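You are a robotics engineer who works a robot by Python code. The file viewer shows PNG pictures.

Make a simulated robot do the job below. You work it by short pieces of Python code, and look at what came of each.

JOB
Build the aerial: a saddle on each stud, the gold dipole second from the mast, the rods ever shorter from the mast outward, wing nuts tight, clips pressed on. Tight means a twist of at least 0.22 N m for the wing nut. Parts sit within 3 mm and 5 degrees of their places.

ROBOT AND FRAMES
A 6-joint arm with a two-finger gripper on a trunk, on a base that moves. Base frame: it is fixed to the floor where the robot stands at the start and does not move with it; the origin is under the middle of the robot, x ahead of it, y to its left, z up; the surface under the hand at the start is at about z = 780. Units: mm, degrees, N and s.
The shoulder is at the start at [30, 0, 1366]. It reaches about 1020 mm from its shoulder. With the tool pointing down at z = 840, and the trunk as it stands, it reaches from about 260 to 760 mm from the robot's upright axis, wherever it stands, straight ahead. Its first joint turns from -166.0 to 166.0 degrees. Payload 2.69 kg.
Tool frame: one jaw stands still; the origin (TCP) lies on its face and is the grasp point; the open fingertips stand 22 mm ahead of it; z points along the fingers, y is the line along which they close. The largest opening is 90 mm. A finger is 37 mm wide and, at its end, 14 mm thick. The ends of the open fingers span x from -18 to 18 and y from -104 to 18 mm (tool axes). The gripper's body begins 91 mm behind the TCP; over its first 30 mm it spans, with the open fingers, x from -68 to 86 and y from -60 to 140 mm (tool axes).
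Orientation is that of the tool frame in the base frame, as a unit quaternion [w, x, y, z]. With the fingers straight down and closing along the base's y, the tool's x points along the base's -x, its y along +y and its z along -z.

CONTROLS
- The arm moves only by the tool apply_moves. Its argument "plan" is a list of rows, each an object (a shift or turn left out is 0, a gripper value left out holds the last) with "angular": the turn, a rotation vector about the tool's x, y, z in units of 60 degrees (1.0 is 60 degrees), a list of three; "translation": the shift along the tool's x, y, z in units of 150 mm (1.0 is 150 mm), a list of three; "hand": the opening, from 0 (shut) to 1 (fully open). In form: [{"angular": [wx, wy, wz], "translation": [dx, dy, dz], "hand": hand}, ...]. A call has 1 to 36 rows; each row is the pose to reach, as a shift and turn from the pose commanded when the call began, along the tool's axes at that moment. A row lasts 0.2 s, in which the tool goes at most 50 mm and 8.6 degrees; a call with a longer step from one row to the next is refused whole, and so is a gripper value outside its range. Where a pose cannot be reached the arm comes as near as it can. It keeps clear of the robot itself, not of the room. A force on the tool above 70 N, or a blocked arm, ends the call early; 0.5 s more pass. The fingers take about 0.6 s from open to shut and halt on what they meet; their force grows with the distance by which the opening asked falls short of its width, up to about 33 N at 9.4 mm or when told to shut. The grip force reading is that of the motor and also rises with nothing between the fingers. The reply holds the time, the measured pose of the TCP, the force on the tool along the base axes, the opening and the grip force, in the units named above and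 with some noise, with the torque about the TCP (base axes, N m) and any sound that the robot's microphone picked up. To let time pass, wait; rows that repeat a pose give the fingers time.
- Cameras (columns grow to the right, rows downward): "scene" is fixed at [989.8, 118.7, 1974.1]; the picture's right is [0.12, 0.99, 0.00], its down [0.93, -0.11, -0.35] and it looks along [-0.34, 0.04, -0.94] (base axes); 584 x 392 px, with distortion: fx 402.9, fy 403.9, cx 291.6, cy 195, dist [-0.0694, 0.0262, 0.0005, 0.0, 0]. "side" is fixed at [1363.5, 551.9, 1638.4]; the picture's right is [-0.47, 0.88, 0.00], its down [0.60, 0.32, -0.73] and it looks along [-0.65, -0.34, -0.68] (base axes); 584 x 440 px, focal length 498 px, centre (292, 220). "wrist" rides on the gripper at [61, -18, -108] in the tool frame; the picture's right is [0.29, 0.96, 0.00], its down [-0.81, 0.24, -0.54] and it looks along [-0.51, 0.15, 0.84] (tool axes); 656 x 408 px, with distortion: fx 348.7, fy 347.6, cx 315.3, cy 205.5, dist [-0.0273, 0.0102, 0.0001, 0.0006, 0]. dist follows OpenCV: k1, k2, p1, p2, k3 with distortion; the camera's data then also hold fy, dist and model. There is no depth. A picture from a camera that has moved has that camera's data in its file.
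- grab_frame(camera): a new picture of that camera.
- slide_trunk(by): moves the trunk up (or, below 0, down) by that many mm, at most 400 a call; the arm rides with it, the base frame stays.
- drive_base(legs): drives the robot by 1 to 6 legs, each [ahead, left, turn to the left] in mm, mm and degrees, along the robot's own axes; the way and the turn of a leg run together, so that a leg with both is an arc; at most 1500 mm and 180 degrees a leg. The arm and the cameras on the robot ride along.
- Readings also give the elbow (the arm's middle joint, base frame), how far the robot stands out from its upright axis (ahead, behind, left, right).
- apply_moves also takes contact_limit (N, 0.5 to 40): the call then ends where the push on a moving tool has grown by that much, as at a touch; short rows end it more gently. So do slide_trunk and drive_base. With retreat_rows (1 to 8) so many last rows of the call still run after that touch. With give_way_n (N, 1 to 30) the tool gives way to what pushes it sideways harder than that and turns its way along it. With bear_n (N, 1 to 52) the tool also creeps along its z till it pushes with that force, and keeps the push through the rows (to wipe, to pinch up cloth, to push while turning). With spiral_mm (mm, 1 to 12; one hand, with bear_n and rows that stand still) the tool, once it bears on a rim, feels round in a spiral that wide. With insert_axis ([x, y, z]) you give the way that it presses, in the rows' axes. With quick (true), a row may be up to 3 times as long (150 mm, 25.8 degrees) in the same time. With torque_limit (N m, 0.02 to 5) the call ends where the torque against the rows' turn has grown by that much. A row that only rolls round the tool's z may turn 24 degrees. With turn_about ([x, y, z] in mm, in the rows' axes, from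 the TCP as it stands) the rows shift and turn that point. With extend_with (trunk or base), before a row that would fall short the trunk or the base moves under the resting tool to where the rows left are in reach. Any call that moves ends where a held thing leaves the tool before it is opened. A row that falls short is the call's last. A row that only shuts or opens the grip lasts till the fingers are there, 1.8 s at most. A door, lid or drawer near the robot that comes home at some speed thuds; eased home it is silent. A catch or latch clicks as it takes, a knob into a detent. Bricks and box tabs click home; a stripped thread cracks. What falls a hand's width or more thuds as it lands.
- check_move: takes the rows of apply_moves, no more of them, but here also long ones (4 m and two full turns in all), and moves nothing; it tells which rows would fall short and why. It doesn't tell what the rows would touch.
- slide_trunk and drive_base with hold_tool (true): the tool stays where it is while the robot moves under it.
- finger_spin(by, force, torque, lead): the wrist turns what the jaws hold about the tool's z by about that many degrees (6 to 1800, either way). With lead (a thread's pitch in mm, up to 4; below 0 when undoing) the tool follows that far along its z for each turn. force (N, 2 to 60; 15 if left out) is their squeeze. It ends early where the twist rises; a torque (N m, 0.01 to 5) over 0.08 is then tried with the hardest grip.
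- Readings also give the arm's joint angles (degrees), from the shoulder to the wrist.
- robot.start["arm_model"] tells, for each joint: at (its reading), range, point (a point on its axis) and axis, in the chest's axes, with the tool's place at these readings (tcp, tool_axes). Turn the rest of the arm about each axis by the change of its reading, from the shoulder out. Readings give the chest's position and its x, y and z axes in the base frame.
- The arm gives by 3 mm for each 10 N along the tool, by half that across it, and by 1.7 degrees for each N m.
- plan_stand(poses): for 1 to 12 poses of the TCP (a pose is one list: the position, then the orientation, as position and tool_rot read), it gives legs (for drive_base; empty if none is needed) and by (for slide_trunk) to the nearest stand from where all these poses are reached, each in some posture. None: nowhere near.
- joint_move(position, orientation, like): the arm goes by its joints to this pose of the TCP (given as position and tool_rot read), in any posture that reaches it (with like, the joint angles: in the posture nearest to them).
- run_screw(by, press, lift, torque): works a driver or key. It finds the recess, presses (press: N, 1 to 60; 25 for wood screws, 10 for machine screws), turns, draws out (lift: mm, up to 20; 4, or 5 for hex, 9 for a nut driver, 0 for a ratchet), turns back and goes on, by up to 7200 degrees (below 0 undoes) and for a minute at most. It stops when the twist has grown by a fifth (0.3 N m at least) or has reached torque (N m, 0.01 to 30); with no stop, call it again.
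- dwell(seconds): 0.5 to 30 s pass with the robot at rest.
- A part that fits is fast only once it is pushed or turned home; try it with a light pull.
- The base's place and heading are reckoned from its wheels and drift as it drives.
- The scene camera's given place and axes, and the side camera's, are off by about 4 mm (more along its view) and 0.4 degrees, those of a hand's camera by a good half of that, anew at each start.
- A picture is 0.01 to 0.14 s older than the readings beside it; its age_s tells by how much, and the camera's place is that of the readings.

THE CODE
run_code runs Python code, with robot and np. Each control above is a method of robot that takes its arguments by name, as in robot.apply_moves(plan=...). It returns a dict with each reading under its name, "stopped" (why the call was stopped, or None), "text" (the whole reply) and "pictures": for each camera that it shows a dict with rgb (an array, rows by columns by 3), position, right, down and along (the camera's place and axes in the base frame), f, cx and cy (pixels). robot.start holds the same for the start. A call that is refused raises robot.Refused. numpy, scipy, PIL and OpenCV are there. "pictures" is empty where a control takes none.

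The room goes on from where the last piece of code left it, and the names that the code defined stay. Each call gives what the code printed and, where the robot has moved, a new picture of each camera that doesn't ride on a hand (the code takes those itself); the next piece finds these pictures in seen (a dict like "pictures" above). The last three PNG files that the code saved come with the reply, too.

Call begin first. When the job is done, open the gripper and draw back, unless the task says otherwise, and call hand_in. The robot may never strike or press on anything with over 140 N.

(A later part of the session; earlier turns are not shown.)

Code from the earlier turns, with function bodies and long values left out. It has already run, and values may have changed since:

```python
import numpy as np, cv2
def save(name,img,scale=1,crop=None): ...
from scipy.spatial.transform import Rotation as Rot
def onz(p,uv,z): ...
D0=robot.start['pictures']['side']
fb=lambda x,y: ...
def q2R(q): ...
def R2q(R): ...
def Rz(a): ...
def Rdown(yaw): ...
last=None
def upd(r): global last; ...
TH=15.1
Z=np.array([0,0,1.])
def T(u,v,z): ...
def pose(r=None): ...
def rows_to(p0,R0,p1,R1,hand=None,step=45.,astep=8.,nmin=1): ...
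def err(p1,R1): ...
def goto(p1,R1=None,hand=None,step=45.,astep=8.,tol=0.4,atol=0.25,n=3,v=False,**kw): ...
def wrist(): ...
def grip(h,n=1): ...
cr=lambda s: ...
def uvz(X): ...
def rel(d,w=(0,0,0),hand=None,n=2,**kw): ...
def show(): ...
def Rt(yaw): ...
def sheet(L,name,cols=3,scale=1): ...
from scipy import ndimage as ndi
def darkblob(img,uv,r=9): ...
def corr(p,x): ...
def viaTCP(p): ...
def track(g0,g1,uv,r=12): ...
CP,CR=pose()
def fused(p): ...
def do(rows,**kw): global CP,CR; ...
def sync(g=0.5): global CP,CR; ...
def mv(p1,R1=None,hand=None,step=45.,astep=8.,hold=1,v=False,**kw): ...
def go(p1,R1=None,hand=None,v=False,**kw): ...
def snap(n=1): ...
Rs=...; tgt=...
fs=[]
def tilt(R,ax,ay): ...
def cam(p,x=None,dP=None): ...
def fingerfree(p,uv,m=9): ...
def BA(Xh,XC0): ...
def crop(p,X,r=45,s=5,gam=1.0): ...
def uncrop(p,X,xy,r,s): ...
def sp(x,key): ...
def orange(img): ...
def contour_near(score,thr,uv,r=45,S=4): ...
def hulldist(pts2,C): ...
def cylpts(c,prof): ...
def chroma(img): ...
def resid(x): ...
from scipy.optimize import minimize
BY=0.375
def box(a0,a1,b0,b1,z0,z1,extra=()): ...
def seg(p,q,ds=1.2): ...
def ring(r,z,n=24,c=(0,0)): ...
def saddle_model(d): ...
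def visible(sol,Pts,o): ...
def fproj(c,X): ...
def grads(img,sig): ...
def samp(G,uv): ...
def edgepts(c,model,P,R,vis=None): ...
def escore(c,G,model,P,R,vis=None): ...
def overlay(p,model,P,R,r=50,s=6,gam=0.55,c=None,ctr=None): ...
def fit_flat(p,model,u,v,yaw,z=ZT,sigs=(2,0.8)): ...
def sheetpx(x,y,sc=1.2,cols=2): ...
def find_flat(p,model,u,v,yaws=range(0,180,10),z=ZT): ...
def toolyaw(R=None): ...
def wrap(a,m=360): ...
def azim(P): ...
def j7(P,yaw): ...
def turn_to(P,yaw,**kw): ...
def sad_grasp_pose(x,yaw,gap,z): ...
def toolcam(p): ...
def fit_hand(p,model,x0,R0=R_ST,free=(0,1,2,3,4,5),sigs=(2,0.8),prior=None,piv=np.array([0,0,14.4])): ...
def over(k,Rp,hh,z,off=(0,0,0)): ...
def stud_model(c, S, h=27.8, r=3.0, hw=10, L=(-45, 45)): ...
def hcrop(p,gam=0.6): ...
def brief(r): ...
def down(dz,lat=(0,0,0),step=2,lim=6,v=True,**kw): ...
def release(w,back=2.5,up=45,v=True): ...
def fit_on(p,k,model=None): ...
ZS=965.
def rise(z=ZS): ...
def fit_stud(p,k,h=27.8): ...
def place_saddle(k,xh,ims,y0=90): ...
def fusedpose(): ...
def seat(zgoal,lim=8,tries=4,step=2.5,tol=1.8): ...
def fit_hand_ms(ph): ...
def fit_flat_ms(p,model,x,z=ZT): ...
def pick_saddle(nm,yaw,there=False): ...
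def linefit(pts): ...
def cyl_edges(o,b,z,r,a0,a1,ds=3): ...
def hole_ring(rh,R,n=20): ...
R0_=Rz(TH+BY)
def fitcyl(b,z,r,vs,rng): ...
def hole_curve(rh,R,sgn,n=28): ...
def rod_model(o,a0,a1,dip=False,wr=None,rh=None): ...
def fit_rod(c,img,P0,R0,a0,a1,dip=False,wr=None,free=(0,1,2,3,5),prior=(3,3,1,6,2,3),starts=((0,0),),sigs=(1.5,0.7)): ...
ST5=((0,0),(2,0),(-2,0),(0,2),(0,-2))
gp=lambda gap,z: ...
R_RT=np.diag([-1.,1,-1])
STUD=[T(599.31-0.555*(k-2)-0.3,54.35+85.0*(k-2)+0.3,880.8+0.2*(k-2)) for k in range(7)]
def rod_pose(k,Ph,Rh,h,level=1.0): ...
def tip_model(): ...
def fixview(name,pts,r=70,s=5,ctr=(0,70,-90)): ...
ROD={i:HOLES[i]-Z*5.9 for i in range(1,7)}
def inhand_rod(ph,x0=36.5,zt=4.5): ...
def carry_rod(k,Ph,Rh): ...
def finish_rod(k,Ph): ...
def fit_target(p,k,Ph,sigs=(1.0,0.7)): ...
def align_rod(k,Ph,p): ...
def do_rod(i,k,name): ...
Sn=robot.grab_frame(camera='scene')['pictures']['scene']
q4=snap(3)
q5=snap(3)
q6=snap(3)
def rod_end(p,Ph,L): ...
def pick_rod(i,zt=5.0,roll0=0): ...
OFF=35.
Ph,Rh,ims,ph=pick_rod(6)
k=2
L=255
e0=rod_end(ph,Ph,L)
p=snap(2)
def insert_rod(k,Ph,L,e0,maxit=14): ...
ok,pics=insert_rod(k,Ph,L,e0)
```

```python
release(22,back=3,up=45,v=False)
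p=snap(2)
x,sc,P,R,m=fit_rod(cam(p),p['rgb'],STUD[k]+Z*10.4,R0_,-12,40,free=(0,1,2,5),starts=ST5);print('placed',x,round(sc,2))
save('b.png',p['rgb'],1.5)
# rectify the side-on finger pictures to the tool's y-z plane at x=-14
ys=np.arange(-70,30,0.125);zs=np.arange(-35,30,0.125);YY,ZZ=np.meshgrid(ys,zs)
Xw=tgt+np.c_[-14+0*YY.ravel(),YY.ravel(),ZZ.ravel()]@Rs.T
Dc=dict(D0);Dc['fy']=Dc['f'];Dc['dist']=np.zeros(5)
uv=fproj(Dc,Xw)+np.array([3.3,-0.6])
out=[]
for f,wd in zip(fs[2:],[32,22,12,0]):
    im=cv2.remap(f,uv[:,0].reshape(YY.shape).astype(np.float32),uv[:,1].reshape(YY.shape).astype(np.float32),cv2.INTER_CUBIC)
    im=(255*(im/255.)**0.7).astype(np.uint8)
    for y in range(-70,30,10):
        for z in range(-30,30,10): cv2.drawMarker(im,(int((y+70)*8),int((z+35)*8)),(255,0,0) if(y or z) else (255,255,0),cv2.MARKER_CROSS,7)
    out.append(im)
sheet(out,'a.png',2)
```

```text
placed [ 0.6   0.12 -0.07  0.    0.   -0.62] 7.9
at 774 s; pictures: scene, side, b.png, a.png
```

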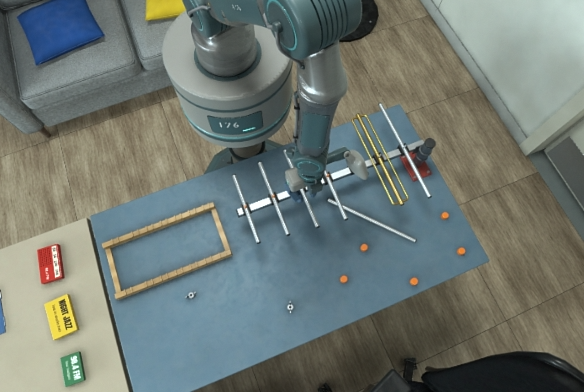

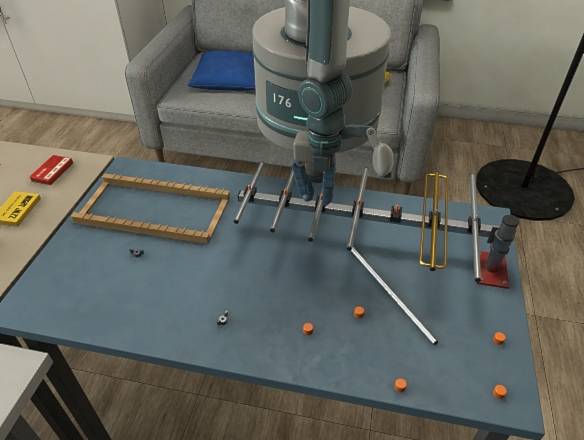

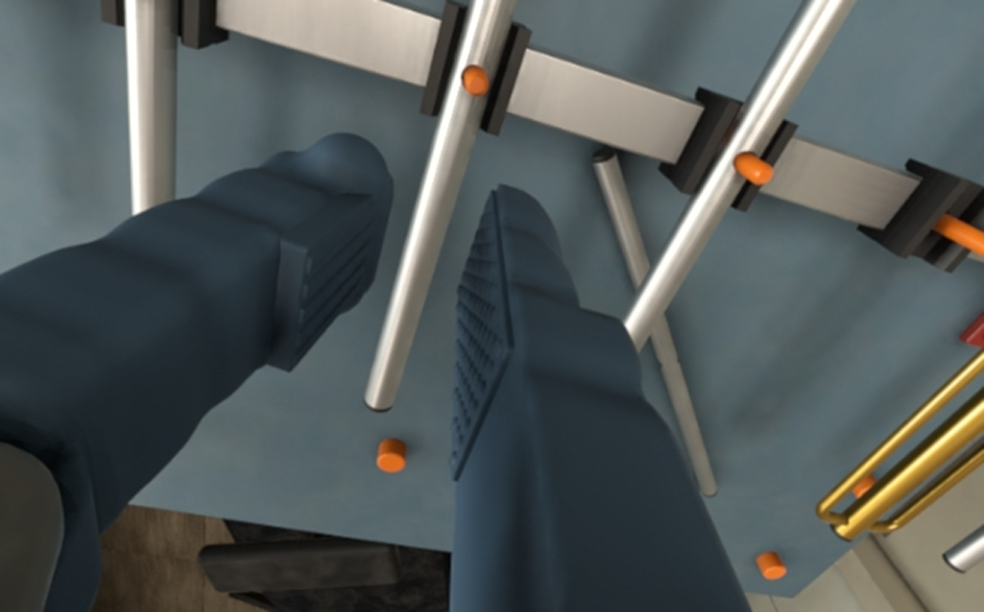

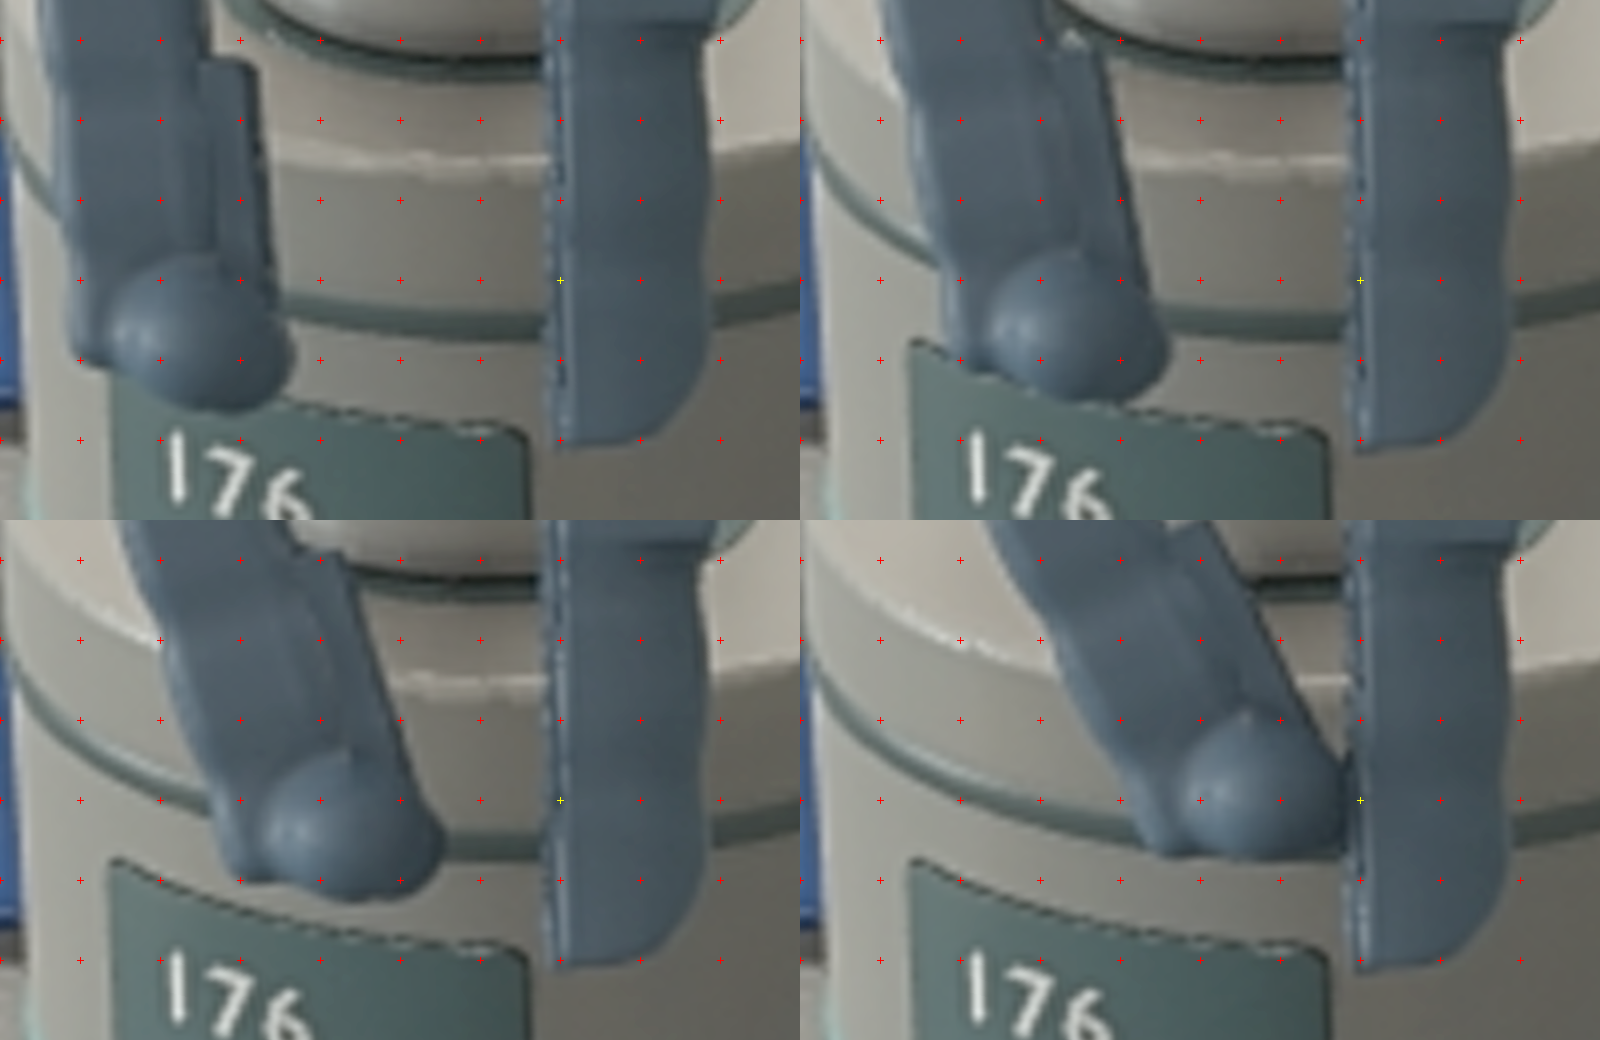

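```python
def fit_line(p,P0,yaw,a0,a1,starts=(0,-3,3,-6,6)):
    c=cam(p);best=None;Gs=[grads(p['rgb'],s) for s in(1.5,0.7)]
    def PR(x): R=Rz(TH+yaw+x[1]); return P0+Rz(TH+yaw)@np.array([0,x[0],0]),R
    for st in starts:
        x=np.array([st,0.])
        for G in Gs:
            def f(x):
                P,R=PR(x); m=([],cyl_edges(R.T@(c['position']-P),0,0,5.9,a0,a1,2)); return -escore(c,G,m,P,R,np.ones(len(m[1]),bool))
            o=minimize(f,x,method='Nelder-Mead',options=dict(initial_simplex=np.vstack([x,x+np.diag([.7,.7])]),xatol=0.02,fatol=1e-4));x=o.x
        if best is None or o.fun<best.fun: best=o
    P,R=PR(best.x); return P,yaw+best.x[1],-best.fun,([],cyl_edges(R.T@(c['position']-P),0,0,5.9,a0,a1,2))
Efar=onz(cam(q5),(1121/1.2-656,141/1.2),786); Emid=onz(cam(q6),(352/1.2,667/1.2-408),786); print(uvz(Efar),uvz(Emid),np.linalg.norm(Efar-Emid))
d=uvz(Efar-Emid); yawr=np.degrees(np.arctan2(d[1],d[0])); 
Pm,yawr,sc,m=fit_line(q6,Emid,yawr,-80,130); print(uvz(Pm),yawr,sc)
A=Rz(TH+yawr)[:,0]; Nn=Rz(TH+yawr)[:,1]
def Rtilt(yaw,th): return Rt(yaw)@Rot.from_rotvec([th,0,0],degrees=True).as_matrix()
for th in(16,-16): print(th,'moving finger side dz',(Rtilt(yawr,th)@np.array([0,-30,0]))[2])
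save('a.png',overlay(q6,m,Pm,Rz(TH+yawr),120,4,0.8,ctr=Pm))
```

```text
[853.12 334.42 786.  ] [742.23 236.84 786.  ] 147.70855673177468
[742.8 236.2 786. ] 41.404665991158474 7.024005492992527
16 moving finger side dz 8.269120674509974
-16 moving finger side dz -8.269120674509974
at 774 s; pictures: a.png
```

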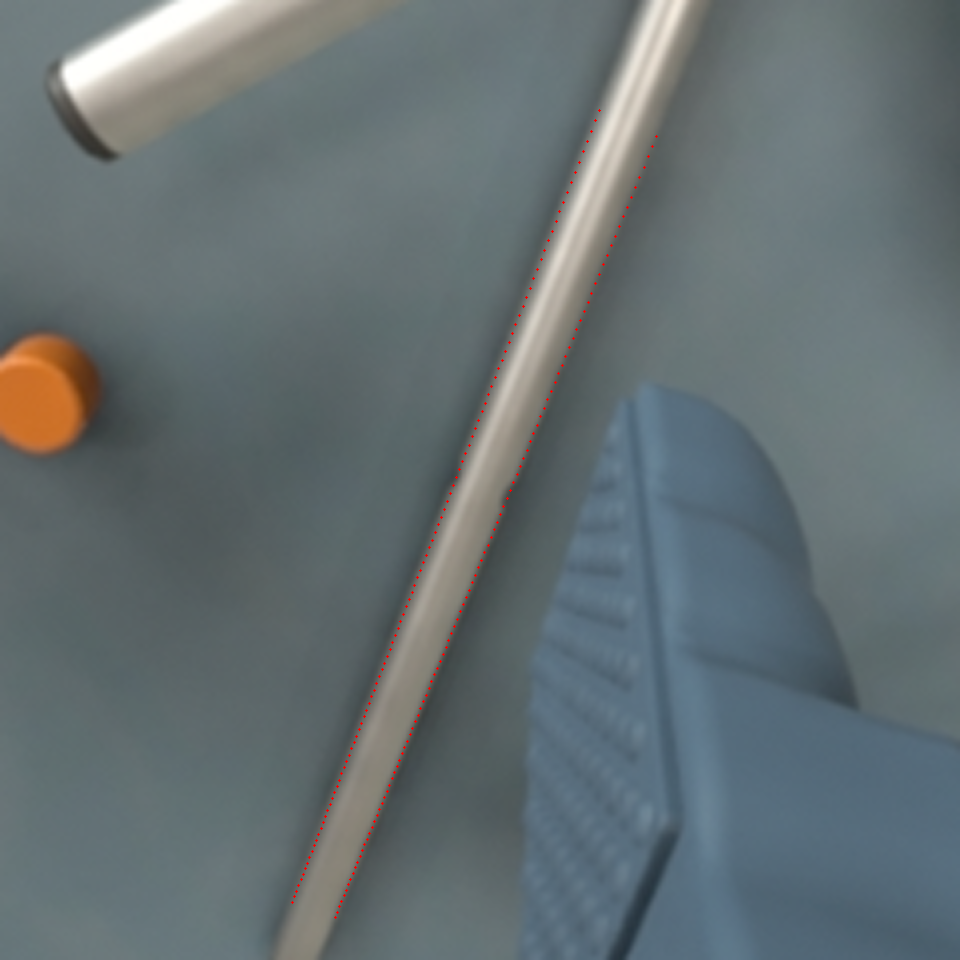

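```python
THT=-16.5
def table_grasp_pose(Pc,yaw,a,back,gap=1.8,th=THT):
    R=Rtilt(yaw,th); t=np.radians(-th)
    zc=22-(6+gap)*np.tan(t)-6/np.cos(t)
    return Pc+Rz(TH+yaw)[:,0]*a-R@np.array([0,-6-gap,zc+back]),R
rise(975)
P1,R1=table_grasp_pose(Pm,yawr,72,190); print(uvz(P1))
print(robot.check_move(plan=rows_to(CP,CR,P1,R1))['text'])
go(P1,R1,hand=22/90,v=True)
P2,_=table_grasp_pose(Pm,yawr,72,30)
r=mv(P2,R1,step=8,contact_limit=5,v=True); sync(0.5)
r=grip(14/90);print(brief(r))
p=snap(3)
Pm2,yaw2,sc,m=fit_line(p,Pm,yawr,10,50,starts=(0,-2,2)); print(uvz(Pm2),yaw2,sc,last['joint angles'])
save('a.png',overlay(p,m,Pm2,Rz(TH+yaw2),100,5,0.8,ctr=Pm2+A*50));save('b.png',p['rgb'],1.5)
```

```text
[830.07 246.09 983.27]
every row is in reach
t=778.7 uvz=(829.7,244.9,984.4) Fuvz=(-0.4,-0.1,0.0) M=[0.03, 0.02, 0.03] w=21.6 g=0.1
t=785.7 uvz=(800.4,280.5,831.7) Fuvz=(-0.2,-0.6,0.5) M=[0.06, -0.02, 0.0] w=21.6 g=0.1
t=786.2 uvz=(800.3,280.6,832.0) Fuvz=(-0.1,-0.2,0.3) M=[-0.01, 0.0, -0.01] w=13.4 g=0.4
[742.85 236.14 786.  ] 41.24883935847996 5.40606620828134 [-39.9, 77.4, 0.0, 73.3, 26.6, 37.2, -39.5]
at 787 s; pictures: scene, side, a.png, b.png
```

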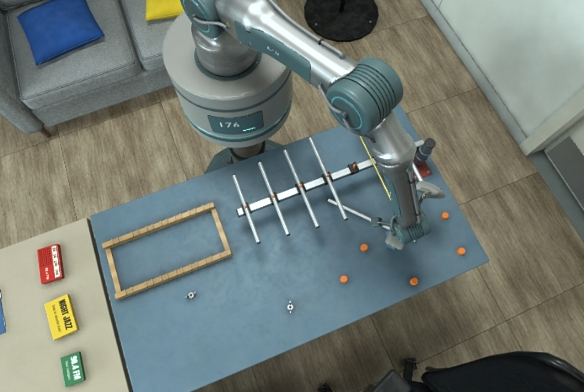

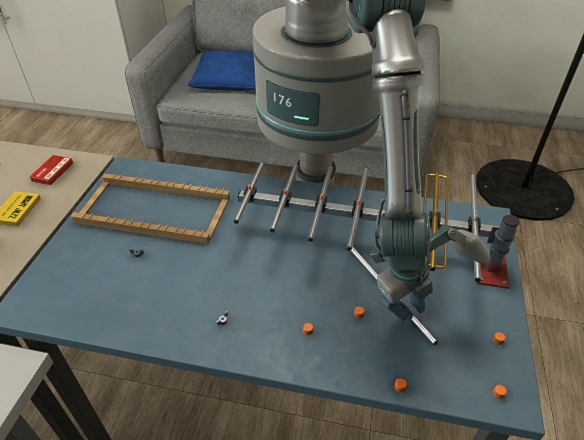

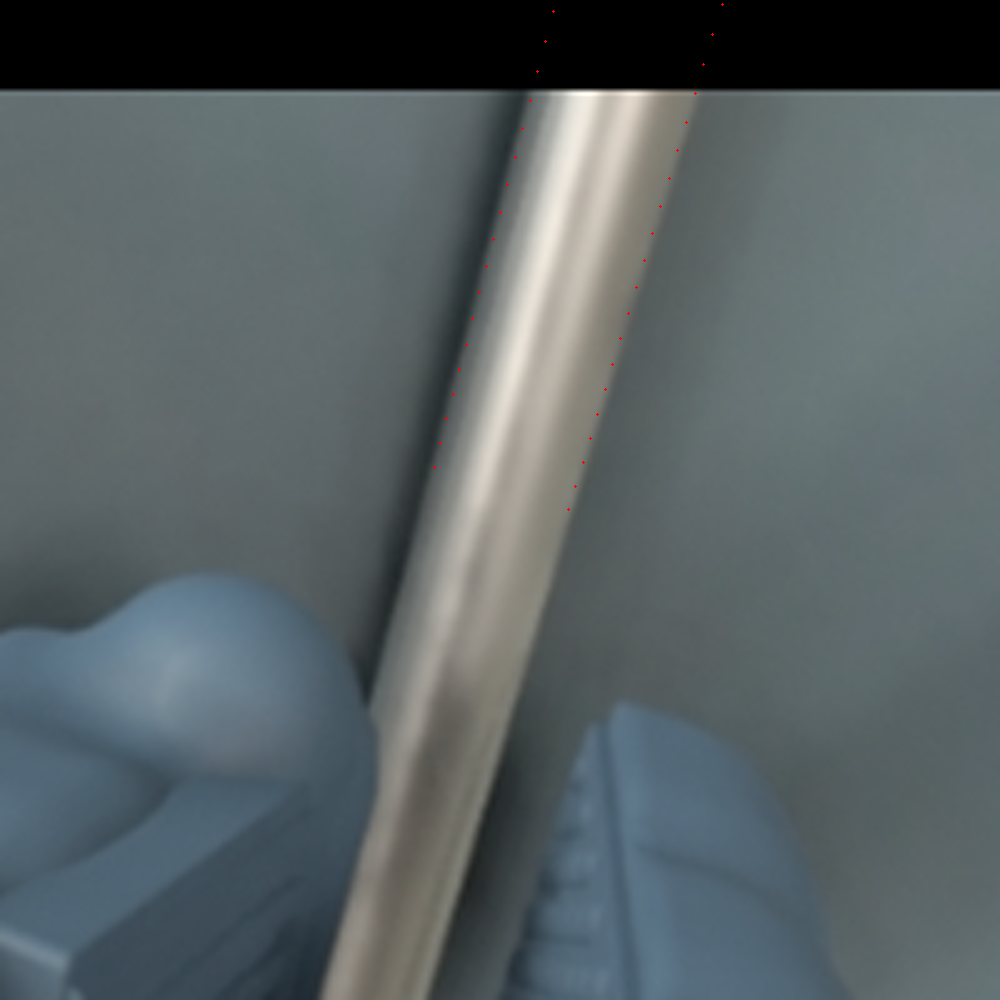

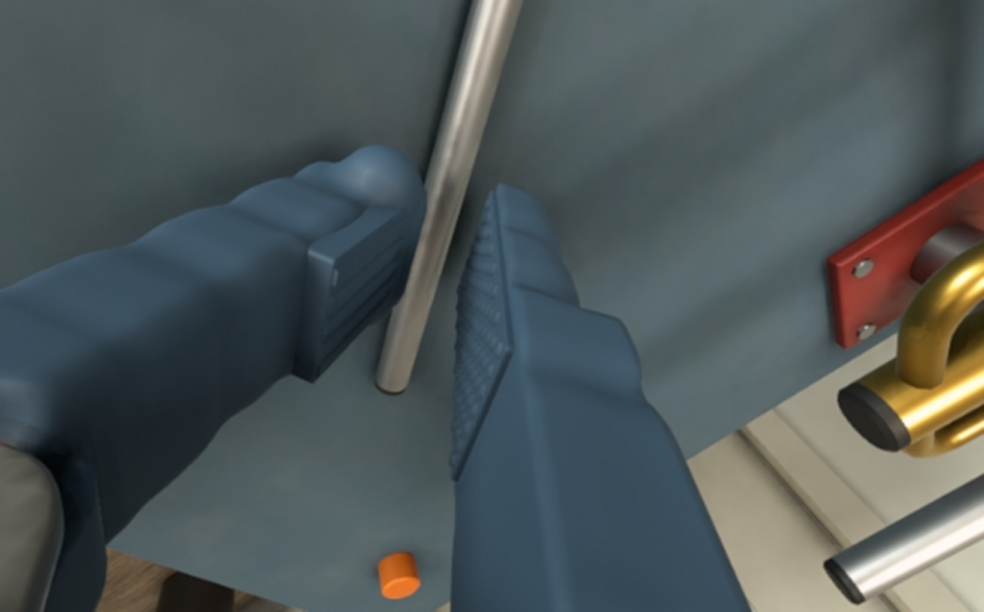

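```python
def rod_in_tool(p,z0,a0=28,a1=60):
    """y of the rod's axis in the tool, given its z"""
    c=toolcam(p);best=None;G=grads(p['rgb'],0.8)
    def f(x):
        P=np.array([0,x[0],z0]);R=R_RT@Rz(x[1]); m=([],cyl_edges(R.T@(c['position']-P),0,0,5.9,-a1,-a0,2)); return -escore(c,G,m,P,R,np.ones(len(m[1]),bool))+0.02*x[1]**2
    for y in(-4,-6,-8,-10):
        x=np.array([y,0.]);o=minimize(f,x,method='Nelder-Mead',options=dict(initial_simplex=np.vstack([x,x+np.diag([.7,.7])]),xatol=0.02,fatol=1e-4))
        if best is None or o.fun<best.fun: best=o
    return best.x,-best.fun
Pm=Pm2
P3,_=table_grasp_pose(Pm,yawr,72,-3)
r=mv(table_grasp_pose(Pm,yawr,72,12)[0],R1,step=4,contact_limit=3,v=True)
r=mv(P3,R1,step=1,contact_limit=3,v=True)
p=snap(2); print('tip z',(p['P']+p['R']@[0,0,22])[2],rod_in_tool(p,13.5),brief(last))
ims=[hcrop(p)]
r=grip(10/90);print(brief(r))
r=down(3,step=0.7,lim=2.5)
p=snap(2); print('tip z',(p['P']+p['R']@[0,0,22])[2],rod_in_tool(p,13.5),brief(last))
ims.append(hcrop(p))
sheet(ims,'a.png',2,3)
```

```text
t=788.2 uvz=(796.4,283.7,813.0) Fuvz=(0.2,0.1,0.0) M=[0.01, -0.01, 0.0] w=13.4 g=0.0
t=792.1 uvz=(794.8,287.8,801.5) Fuvz=(-0.8,0.0,0.4) M=[0.01, 0.01, -0.02] w=13.4 g=0.1 STOP:stopped in row 17: the force on the tool changed by as much as was ask
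tip z 780.4098403514819 (array([-7.02,  0.13]), np.float64(5.751048273233947)) t=792.6 uvz=(795.0,287.7,801.7) Fuvz=(-0.1,0.1,0.3) M=[0.0, -0.03, 0.03] w=13.4 g=0.0
t=793.1 uvz=(795.0,287.8,801.4) Fuvz=(-0.1,0.2,0.5) M=[0.0, 0.03, 0.01] w=9.0 g=0.3
t=794.3 uvz=(795.0,286.3,800.9) Fuvz=(0.3,0.2,-0.4) M=[0.02, 0.0, 0.04] w=9.0 g=0.1 STOP:stopped in row 3: the force on the tool changed by as much as was aske
tip z 780.3588175381367 (array([-5.68, -0.1 ]), np.float64(5.803497680948063)) t=794.8 uvz=(795.1,286.4,800.8) Fuvz=(0.2,-0.1,0.2) M=[0.03, -0.02, 0.01] w=9.0 g=0.1
at 795 s; pictures: scene, side, a.png
```

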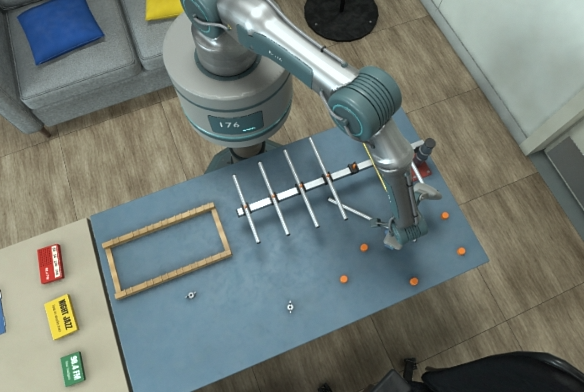

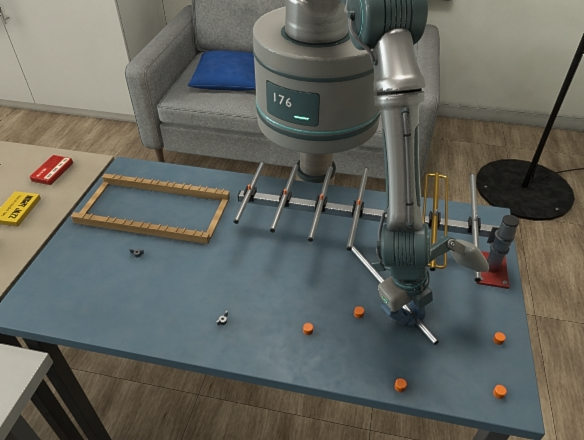

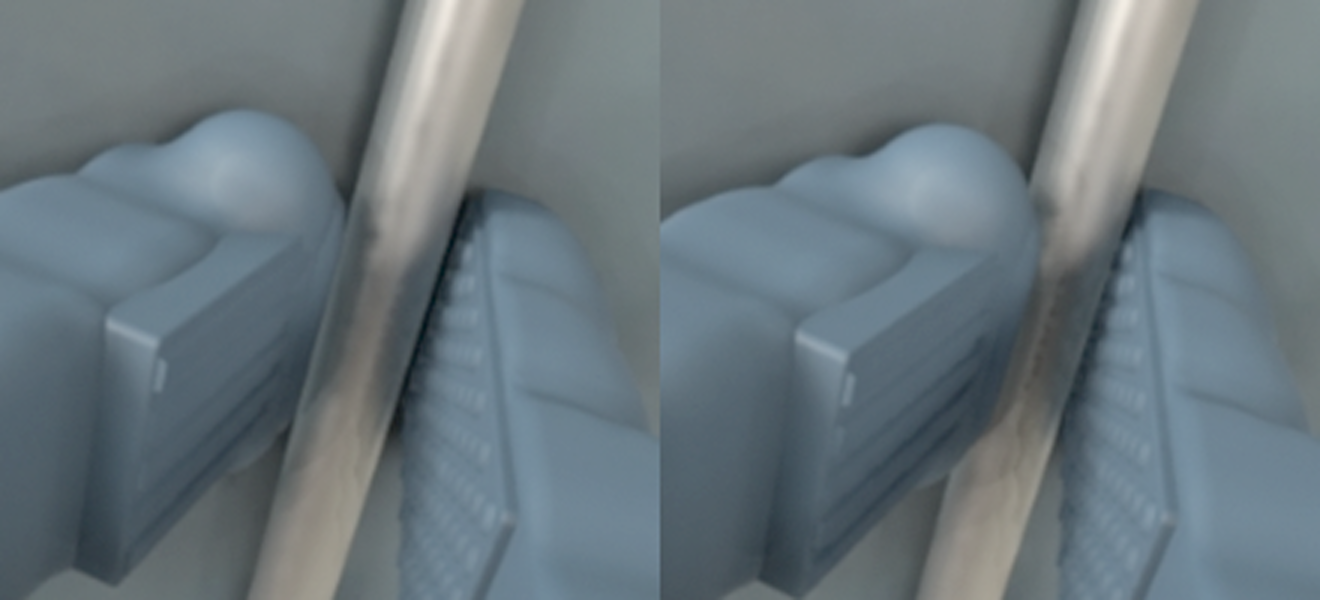

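```python
r=down(1.0,step=1,lim=10)
r=grip(3/90);print(brief(r))
r=upd(robot.dwell(seconds=0.5));print(brief(r))
p=snap(2); ims=[p['rgb'][:330,170:450]]; print(rod_in_tool(p,13.5))
r=mv(CP+Z*6,step=1.5,v=True)
p=snap(2); ims.append(p['rgb'][:330,170:450]); print(rod_in_tool(p,13.5),brief(last))
sheet(ims,'a.png',2,2.5)
```

```text
t=795.3 uvz=(795.1,286.4,800.7) Fuvz=(0.4,-0.5,1.7) M=[0.04, 0.01, 0.02] w=9.0 g=0.1
t=795.9 uvz=(795.1,286.4,800.8) Fuvz=(0.2,-0.3,2.2) M=[0.03, 0.0, -0.01] w=6.9 g=14.5
t=796.4 uvz=(795.1,286.4,800.8) Fuvz=(-0.3,-0.3,1.8) M=[0.02, 0.01, 0.02] w=6.9 g=14.1
(array([-4.89,  0.12]), np.float64(5.727194450664451))
t=798.3 uvz=(793.1,287.0,802.9) Fuvz=(0.1,-0.0,-0.2) M=[0.0, 0.0, -0.02] w=2.4 g=0.1 STOP:stopped in row 5: the held thing left the tool; the commanded pose is 
(array([-6.65, -0.1 ]), np.float64(5.8386296087138945)) t=798.9 uvz=(793.1,287.0,803.0) Fuvz=(0.0,-0.3,-0.1) M=[-0.04, 0.04, 0.01] w=2.4 g=0.0
at 799 s; pictures: scene, side, a.png
```

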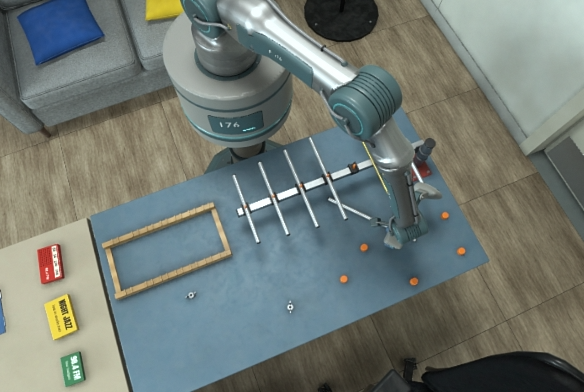

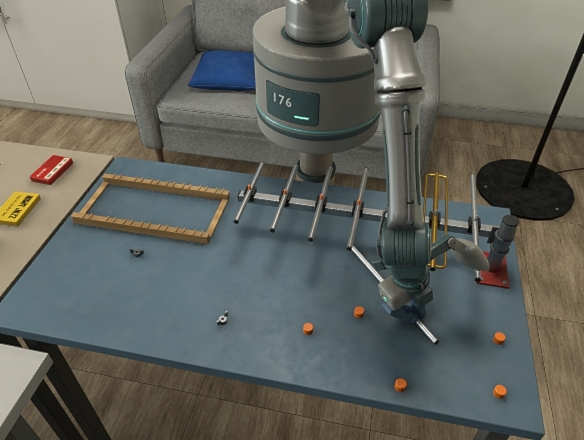

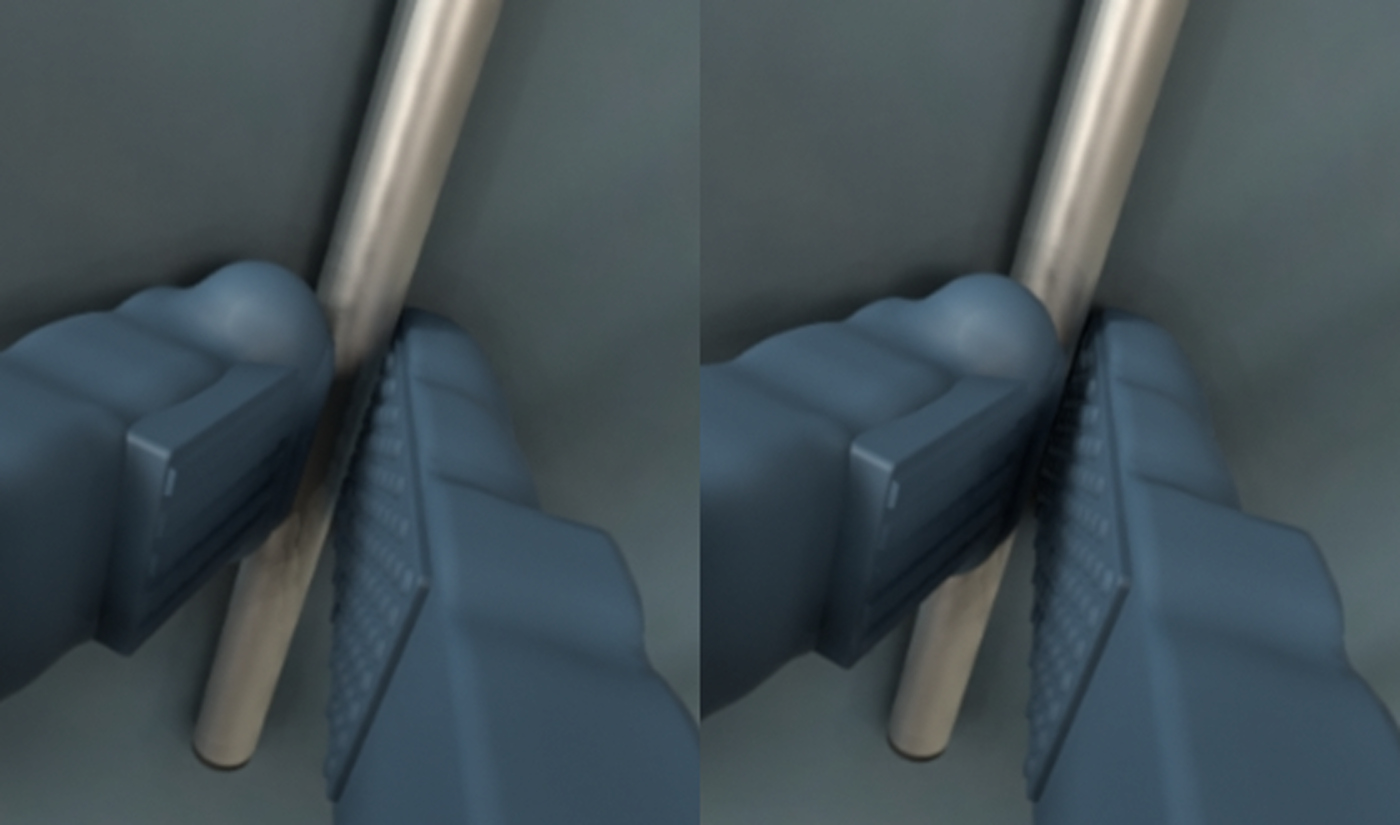

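```python
r=mv(CP+CR@np.array([0,1.5,-10]),step=3,contact_limit=4,v=True)
r=mv(CP+CR@np.array([0,0,-30]),step=10); sync(0.7)
grip(10/90)
# bare patch, a little beyond the rod
spot=T(890,215,780)
for th in(0,-16,-22,-28,-35):
    R=Rtilt(yawr,th); tipz=lambda P,R:(P+R@[0,0,22])[2]
    go(spot+Z*45-R@[0,0,22],R,step=20)
    go(spot+Z*14-R@[0,0,22],R,step=15)
    r=down(17,step=1,lim=3,v=False)
    r=down(0.8,step=1,lim=10,v=False)
    p=snap(); print(th,round(tipz(p['P'],p['R']),1),brief(last))
    mv(CP+Z*30,step=15);sync(0.7)
```

```text
t=800.1 uvz=(794.1,285.5,813.5) Fuvz=(-0.3,-0.0,1.0) M=[-0.01, 0.03, 0.02] w=2.4 g=0.0
0 780.1 t=810.5 uvz=(890.6,214.7,802.0) Fuvz=(-0.0,-0.1,1.1) M=[-0.01, -0.02, -0.02] w=9.5 g=0.1
-16 780.2 t=819.0 uvz=(894.1,211.6,802.0) Fuvz=(0.9,-1.5,2.1) M=[0.02, -0.07, -0.04] w=9.5 g=0.0
-22 780.4 t=827.6 uvz=(894.8,208.7,801.4) Fuvz=(-0.3,1.9,2.4) M=[0.08, 0.01, 0.01] w=9.5 g=0.1
-28 781.3 t=836.8 uvz=(898.0,205.8,801.2) Fuvz=(1.2,1.5,2.6) M=[0.0, -0.04, 0.03] w=8.6 g=0.1
-35 787.3 t=846.3 uvz=(896.5,206.9,805.1) Fuvz=(0.3,-0.1,0.1) M=[-0.01, -0.02, 0.0] w=9.1 g=0.1
at 848 s; pictures: scene, side
```

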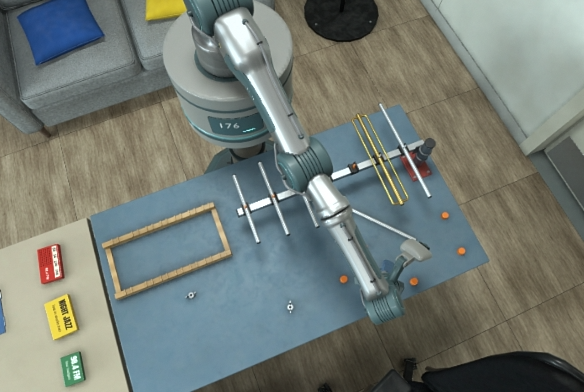

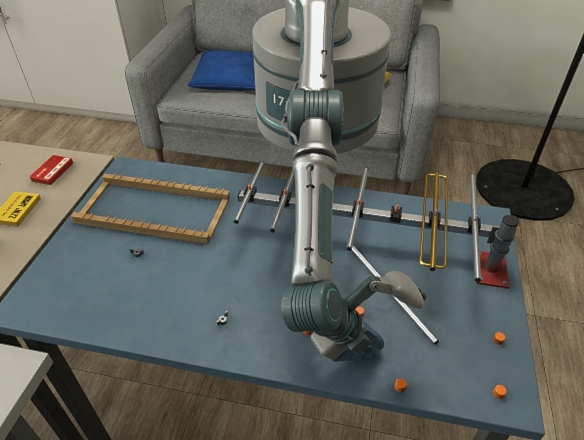

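```python
THT=-24
def table_grip(Pc,yaw,a,final=0):
    P1,R1=table_grasp_pose(Pc,yaw,a,55,th=THT)
    go(P1,R1,step=20)
    grip(20/90)
    go(table_grasp_pose(Pc,yaw,a,30,th=THT)[0],R1,step=10); grip(14/90)
    p=snap(3)
    Pc2,yaw2,sc,m=fit_line(p,Pc+Rz(TH+yaw)[:,0]*(a-40),yaw,-15,20,starts=(0,-2,2,-4,4)); print('line',uvz(Pc2),yaw2,sc)
    d=(Pc2-Pc)@Rz(TH+yaw)[:,1]; Pc=Pc+d*Rz(TH+yaw)[:,1]
    if abs(d)>5 or abs(yaw2-yaw)>2.5: save('a.png',p['rgb'],2); raise RuntimeError('moved')
    mv(table_grasp_pose(Pc,yaw,a,12,th=THT)[0],R1,step=4,contact_limit=3)
    r=mv(table_grasp_pose(Pc,yaw,a,-3,th=THT)[0],R1,step=1,contact_limit=3)
    p=snap(2); print('tip z',(p['P']+p['R']@[0,0,22])[2].round(1),rod_in_tool(p,14),brief(last))
    r=grip(10.5/90)
    r=down(3,step=0.7,lim=3,v=False); r=down(1.5,step=1,lim=12,v=False)
    p=snap(2); print('tip z',(p['P']+p['R']@[0,0,22])[2].round(1),rod_in_tool(p,13),brief(last))
    r=grip(final/90); r=upd(robot.dwell(seconds=0.5)); print(brief(r))
    return Pc
mv(CP+Z*50,step=25)
go(table_grasp_pose(Pm,yawr,72,110,th=THT)[0],Rtilt(yawr,THT),step=20)
Pm=table_grip(Pm,yawr,72,final=3)
p=snap(2);save('a.png',p['rgb'],1.5)
```

```text
Traceback (most recent call last):
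  File "code65", line 21, in <module>
    go(table_grasp_pose(Pm,yawr,72,110,th=THT)[0],Rtilt(yawr,THT),step=20)
    ~~^^^^^^^^^^^^^^^^^^^^^^^^^^^^^^^^^^^^^^^^^^^^^^^^^^^^^^^^^^^^^^^^^^^^
  File "code11", line 45, in go
    if np.linalg.norm(CP-p1)>10: raise RuntimeError('far off '+brief(r))
                                 ^^^^^^^^^^^^^^^^^^^^^^^^^^^^^^^^^^^^^^^
RuntimeError: far off t=849.6 uvz=(897.8,206.2,825.4) Fuvz=(-0.9,0.2,-0.5) M=[-0.02, 0.01, -0.05] w=9.1 g=0.1 | out of reach, approached as far as the arm can: row 1 (row 1: joint 3 at its end (1 is at the shoulder); short by 18.0 mm and 2.0 degrees)
at 850 s; pictures: scene, side
```

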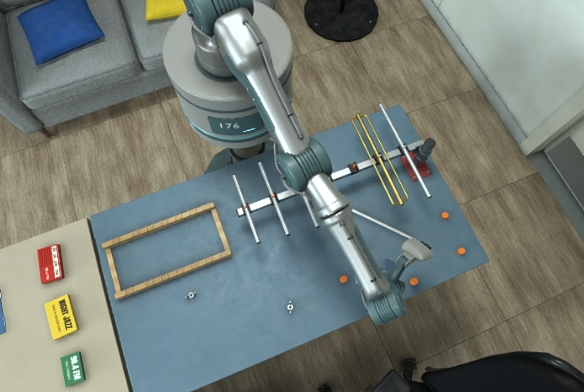

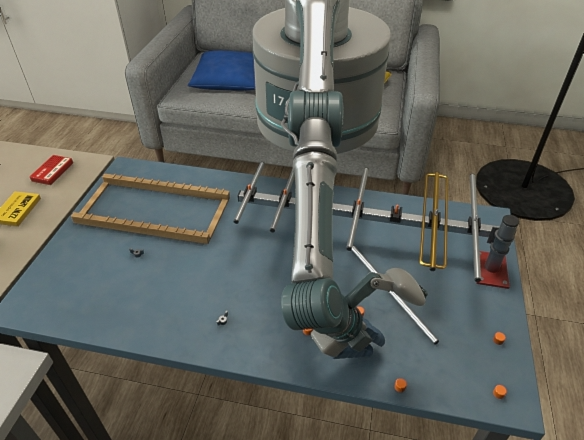

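```python
print(last['joint angles']); sync(1.0)
r=mv(CP+Z*6,Rtilt(yawr,-18),step=10,astep=4,v=True); sync(1.0); print(last['joint angles'])
go(CP+Z*50,step=25)
P1,R1=table_grasp_pose(Pm,yawr,72,110,th=THT)
print(robot.check_move(plan=rows_to(CP,CR,P1,R1))['text'])
go(P1,R1,step=20)
Pm=table_grip(Pm,yawr,72,final=3)
p=snap(2);save('a.png',p['rgb'],1.5)
```

```text
[-26.0, 112.1, 0.0, -0.1, 29.5, 88.3, -37.1]
t=851.2 uvz=(900.0,208.0,824.4) Fuvz=(-0.2,-0.3,-0.4) M=[-0.01, 0.01, -0.03] w=9.1 g=0.0 | out of reach, approached as far as the arm can: row 2 (row 2: joint 3 at its end (1 is at the shoulder); short by 3.0 mm and 6.0 degrees)
[-26.4, 111.6, 0.0, 0.5, 28.3, 87.5, -37.2]
Traceback (most recent call last):
  File "code66", line 4, in <module>
    go(CP+Z*50,step=25)
    ~~^^^^^^^^^^^^^^^^^
  File "code11", line 45, in go
    if np.linalg.norm(CP-p1)>10: raise RuntimeError('far off '+brief(r))
                                 ^^^^^^^^^^^^^^^^^^^^^^^^^^^^^^^^^^^^^^^
RuntimeError: far off t=851.9 uvz=(902.1,207.6,825.3) Fuvz=(0.1,0.5,0.8) M=[-0.07, -0.05, 0.01] w=9.1 g=0.1 | out of reach, approached as far as the arm can: row 1 (row 1: joint 3 at its end (1 is at the shoulder); short by 16.0 mm and 0.0 degrees)
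at 852 s; pictures: scene, side
```

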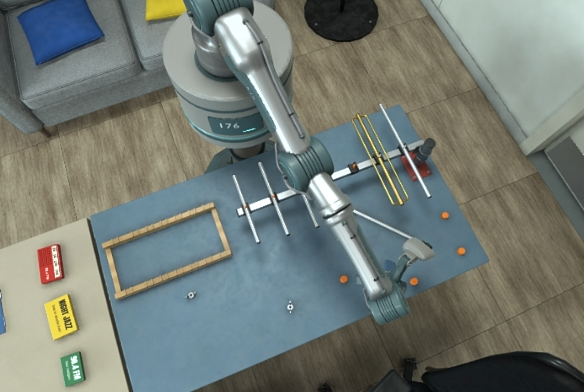

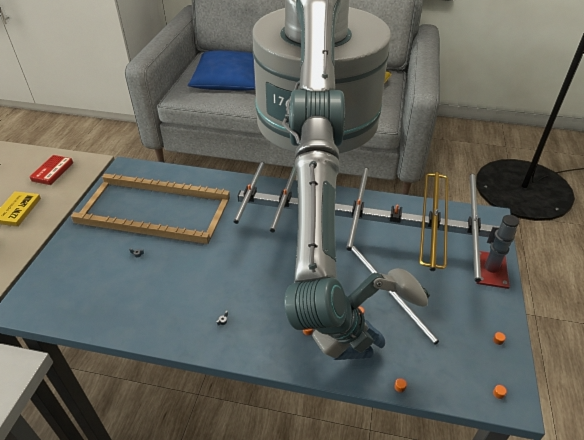

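```python
zc0=last['chest position'][2]
r=upd(robot.slide_trunk(by=140,contact_limit=10));print(brief(r),r['chest position'])
Pj=T(860,215,1030);Rj=Rtilt(yawr,-10)
r=upd(robot.joint_move(position=[float(x) for x in Pj],orientation=R2q(Rj),like=[-32,60,0,80,15,45,-40]))
print(brief(r),r['joint angles'],r['chest position'])
CP,CR=pose();sync(1.0)
```

```text
t=861.3 uvz=(901.0,207.7,964.8) Fuvz=(-0.2,0.9,-0.8) M=[0.01, 0.04, 0.03] w=9.1 g=0.0 [246.9, 48.7, 1455.9]
t=864.8 uvz=(860.2,214.6,1029.8) Fuvz=(0.3,-0.2,-0.5) M=[0.02, -0.03, 0.03] w=9.1 g=0.0 [-34.6, 70.8, 0.0, 74.0, 14.4, 40.1, -33.8] [248.1, 49.8, 1453.7]
at 865 s; pictures: scene, side
```

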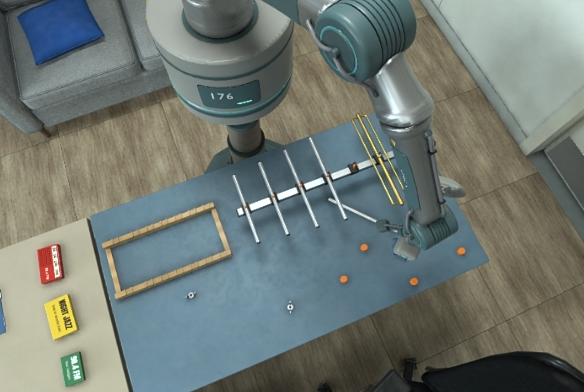

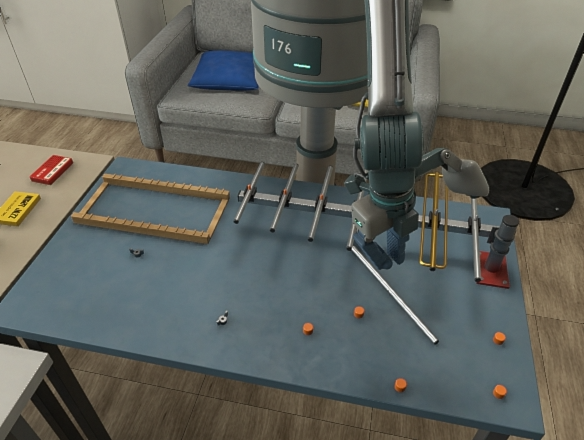

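```python
go(CP+Z*60)
r=upd(robot.slide_trunk(by=float(zc0-last['chest position'][2]),contact_limit=10));print(brief(r),r['chest position'])
CP,CR=pose();sync(1.0)
def stretch(P,R):
    W=np.array(P)-R[:,2]*238; c=np.array(last['chest position']); h=np.linalg.norm((W-c)[:2])-26
    return np.hypot(h,W[2]-c[2])
_mv=mv
def mv(p1,R1=None,*a,**kw):
    s=stretch(p1,CR if R1 is None else R1)
    if s>768: raise RuntimeError('too stretched %.0f'%s)
    return _mv(p1,R1,*a,**kw)
print(stretch(CP,CR),last['joint angles'],[stretch(*table_grasp_pose(Pm,yawr,a,0,th=THT)) for a in(72,142)])
P1,R1=table_grasp_pose(Pm,yawr,72,130,th=THT)
go(P1,R1,step=20)
Pm=table_grip(Pm,yawr,72,final=3)
p=snap(2);save('a.png',p['rgb'],1.5)
```

```text
t=874.6 uvz=(861.0,215.5,952.1) Fuvz=(-0.2,-0.8,-0.2) M=[0.01, -0.01, -0.05] w=9.1 g=0.0 [247.3, 48.0, 1318.9]
657.1167316700725 [-34.6, 64.4, 0.0, 77.6, 13.7, 42.6, -32.8] [np.float64(693.4086212743401), np.float64(753.3429930509932)]
line [764.93 259.49 786.  ] 41.400983111054884 6.356699603388018
t=884.6 uvz=(794.3,286.8,802.9) Fuvz=(0.0,0.4,-0.6) M=[-0.01, 0.0, 0.01] w=13.9 g=0.1 STOP:stopped in row 13: the force on the tool changed by as much as was ask
tip z 782.1 (array([-8.49, -0.26]), np.float64(5.5942949692825525)) t=885.1 uvz=(794.3,286.7,802.9) Fuvz=(0.1,-0.4,-0.0) M=[-0.01, -0.01, -0.01] w=13.9 g=0.1
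tip z 779.6 (array([-5.28,  0.12]), np.float64(5.418317921405763)) t=888.1 uvz=(794.2,287.8,799.5) Fuvz=(-0.9,-0.7,4.2) M=[-0.04, -0.05, 0.01] w=10.0 g=0.0
t=889.5 uvz=(795.3,285.9,801.4) Fuvz=(-0.7,-0.9,5.4) M=[0.01, -0.02, -0.02] w=7.5 g=23.5
at 890 s; pictures: scene, side, a.png
```

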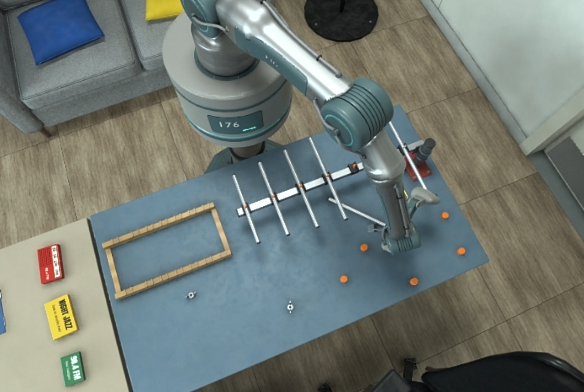

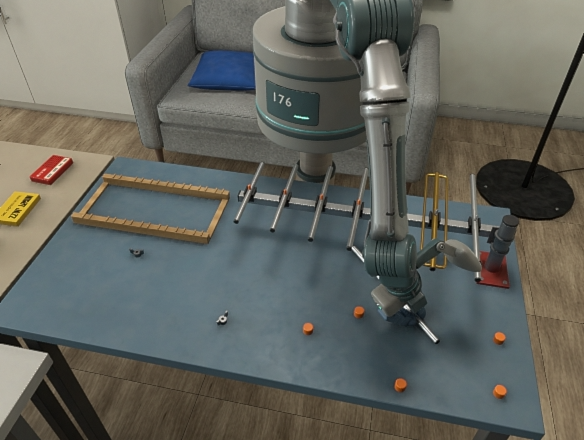

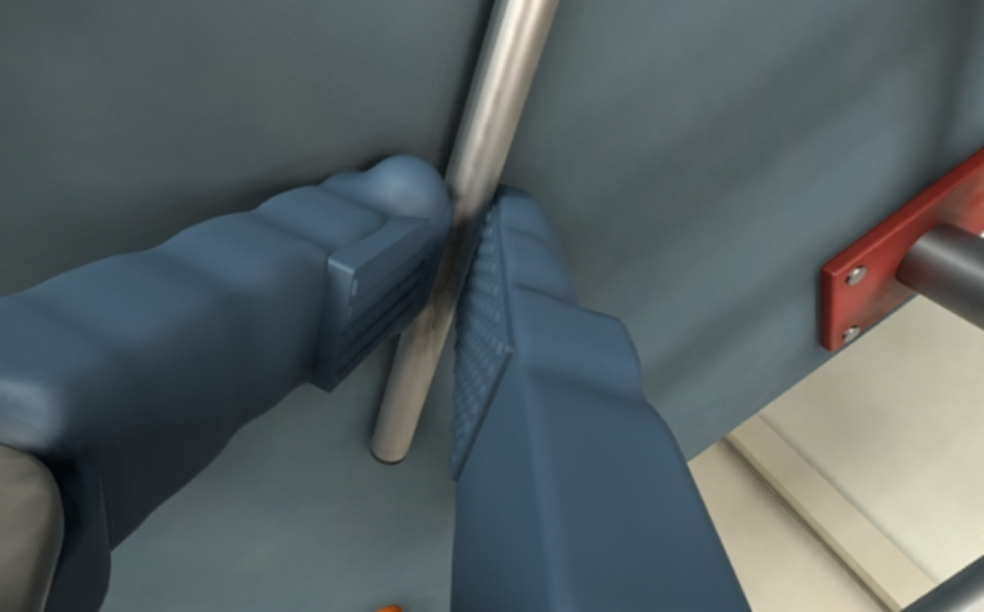

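```python
r=mv(CP+Z*2.3,step=1,v=True)
for i in range(3):
    r=mv(CP+A*22,step=4,contact_limit=8,v=True)
    if r['stopped']: break
p=snap(2);save('a.png',p['rgb'],1.5);print(rod_in_tool(p,13),(p['P']+p['R']@[0,0,22])[2])
```

```text
t=891.5 uvz=(793.8,286.5,802.7) Fuvz=(0.7,0.8,1.8) M=[0.02, -0.03, -0.02] w=1.3 g=0.2 STOP:stopped in row 4: the held thing left the tool; the commanded pose is 
t=893.1 uvz=(810.5,300.1,802.8) Fuvz=(0.3,-0.7,1.5) M=[0.02, -0.02, 0.01] w=1.3 g=0.1
t=895.0 uvz=(827.8,316.1,802.6) Fuvz=(0.8,0.2,3.5) M=[0.02, 0.01, -0.04] w=1.3 g=0.0
t=896.9 uvz=(843.3,331.9,803.0) Fuvz=(1.2,0.5,2.5) M=[0.02, -0.02, 0.02] w=1.6 g=0.0
(array([-5.7 , -0.07]), np.float64(6.092868749593801)) 782.1794213487149
at 898 s; pictures: scene, side, a.png
```

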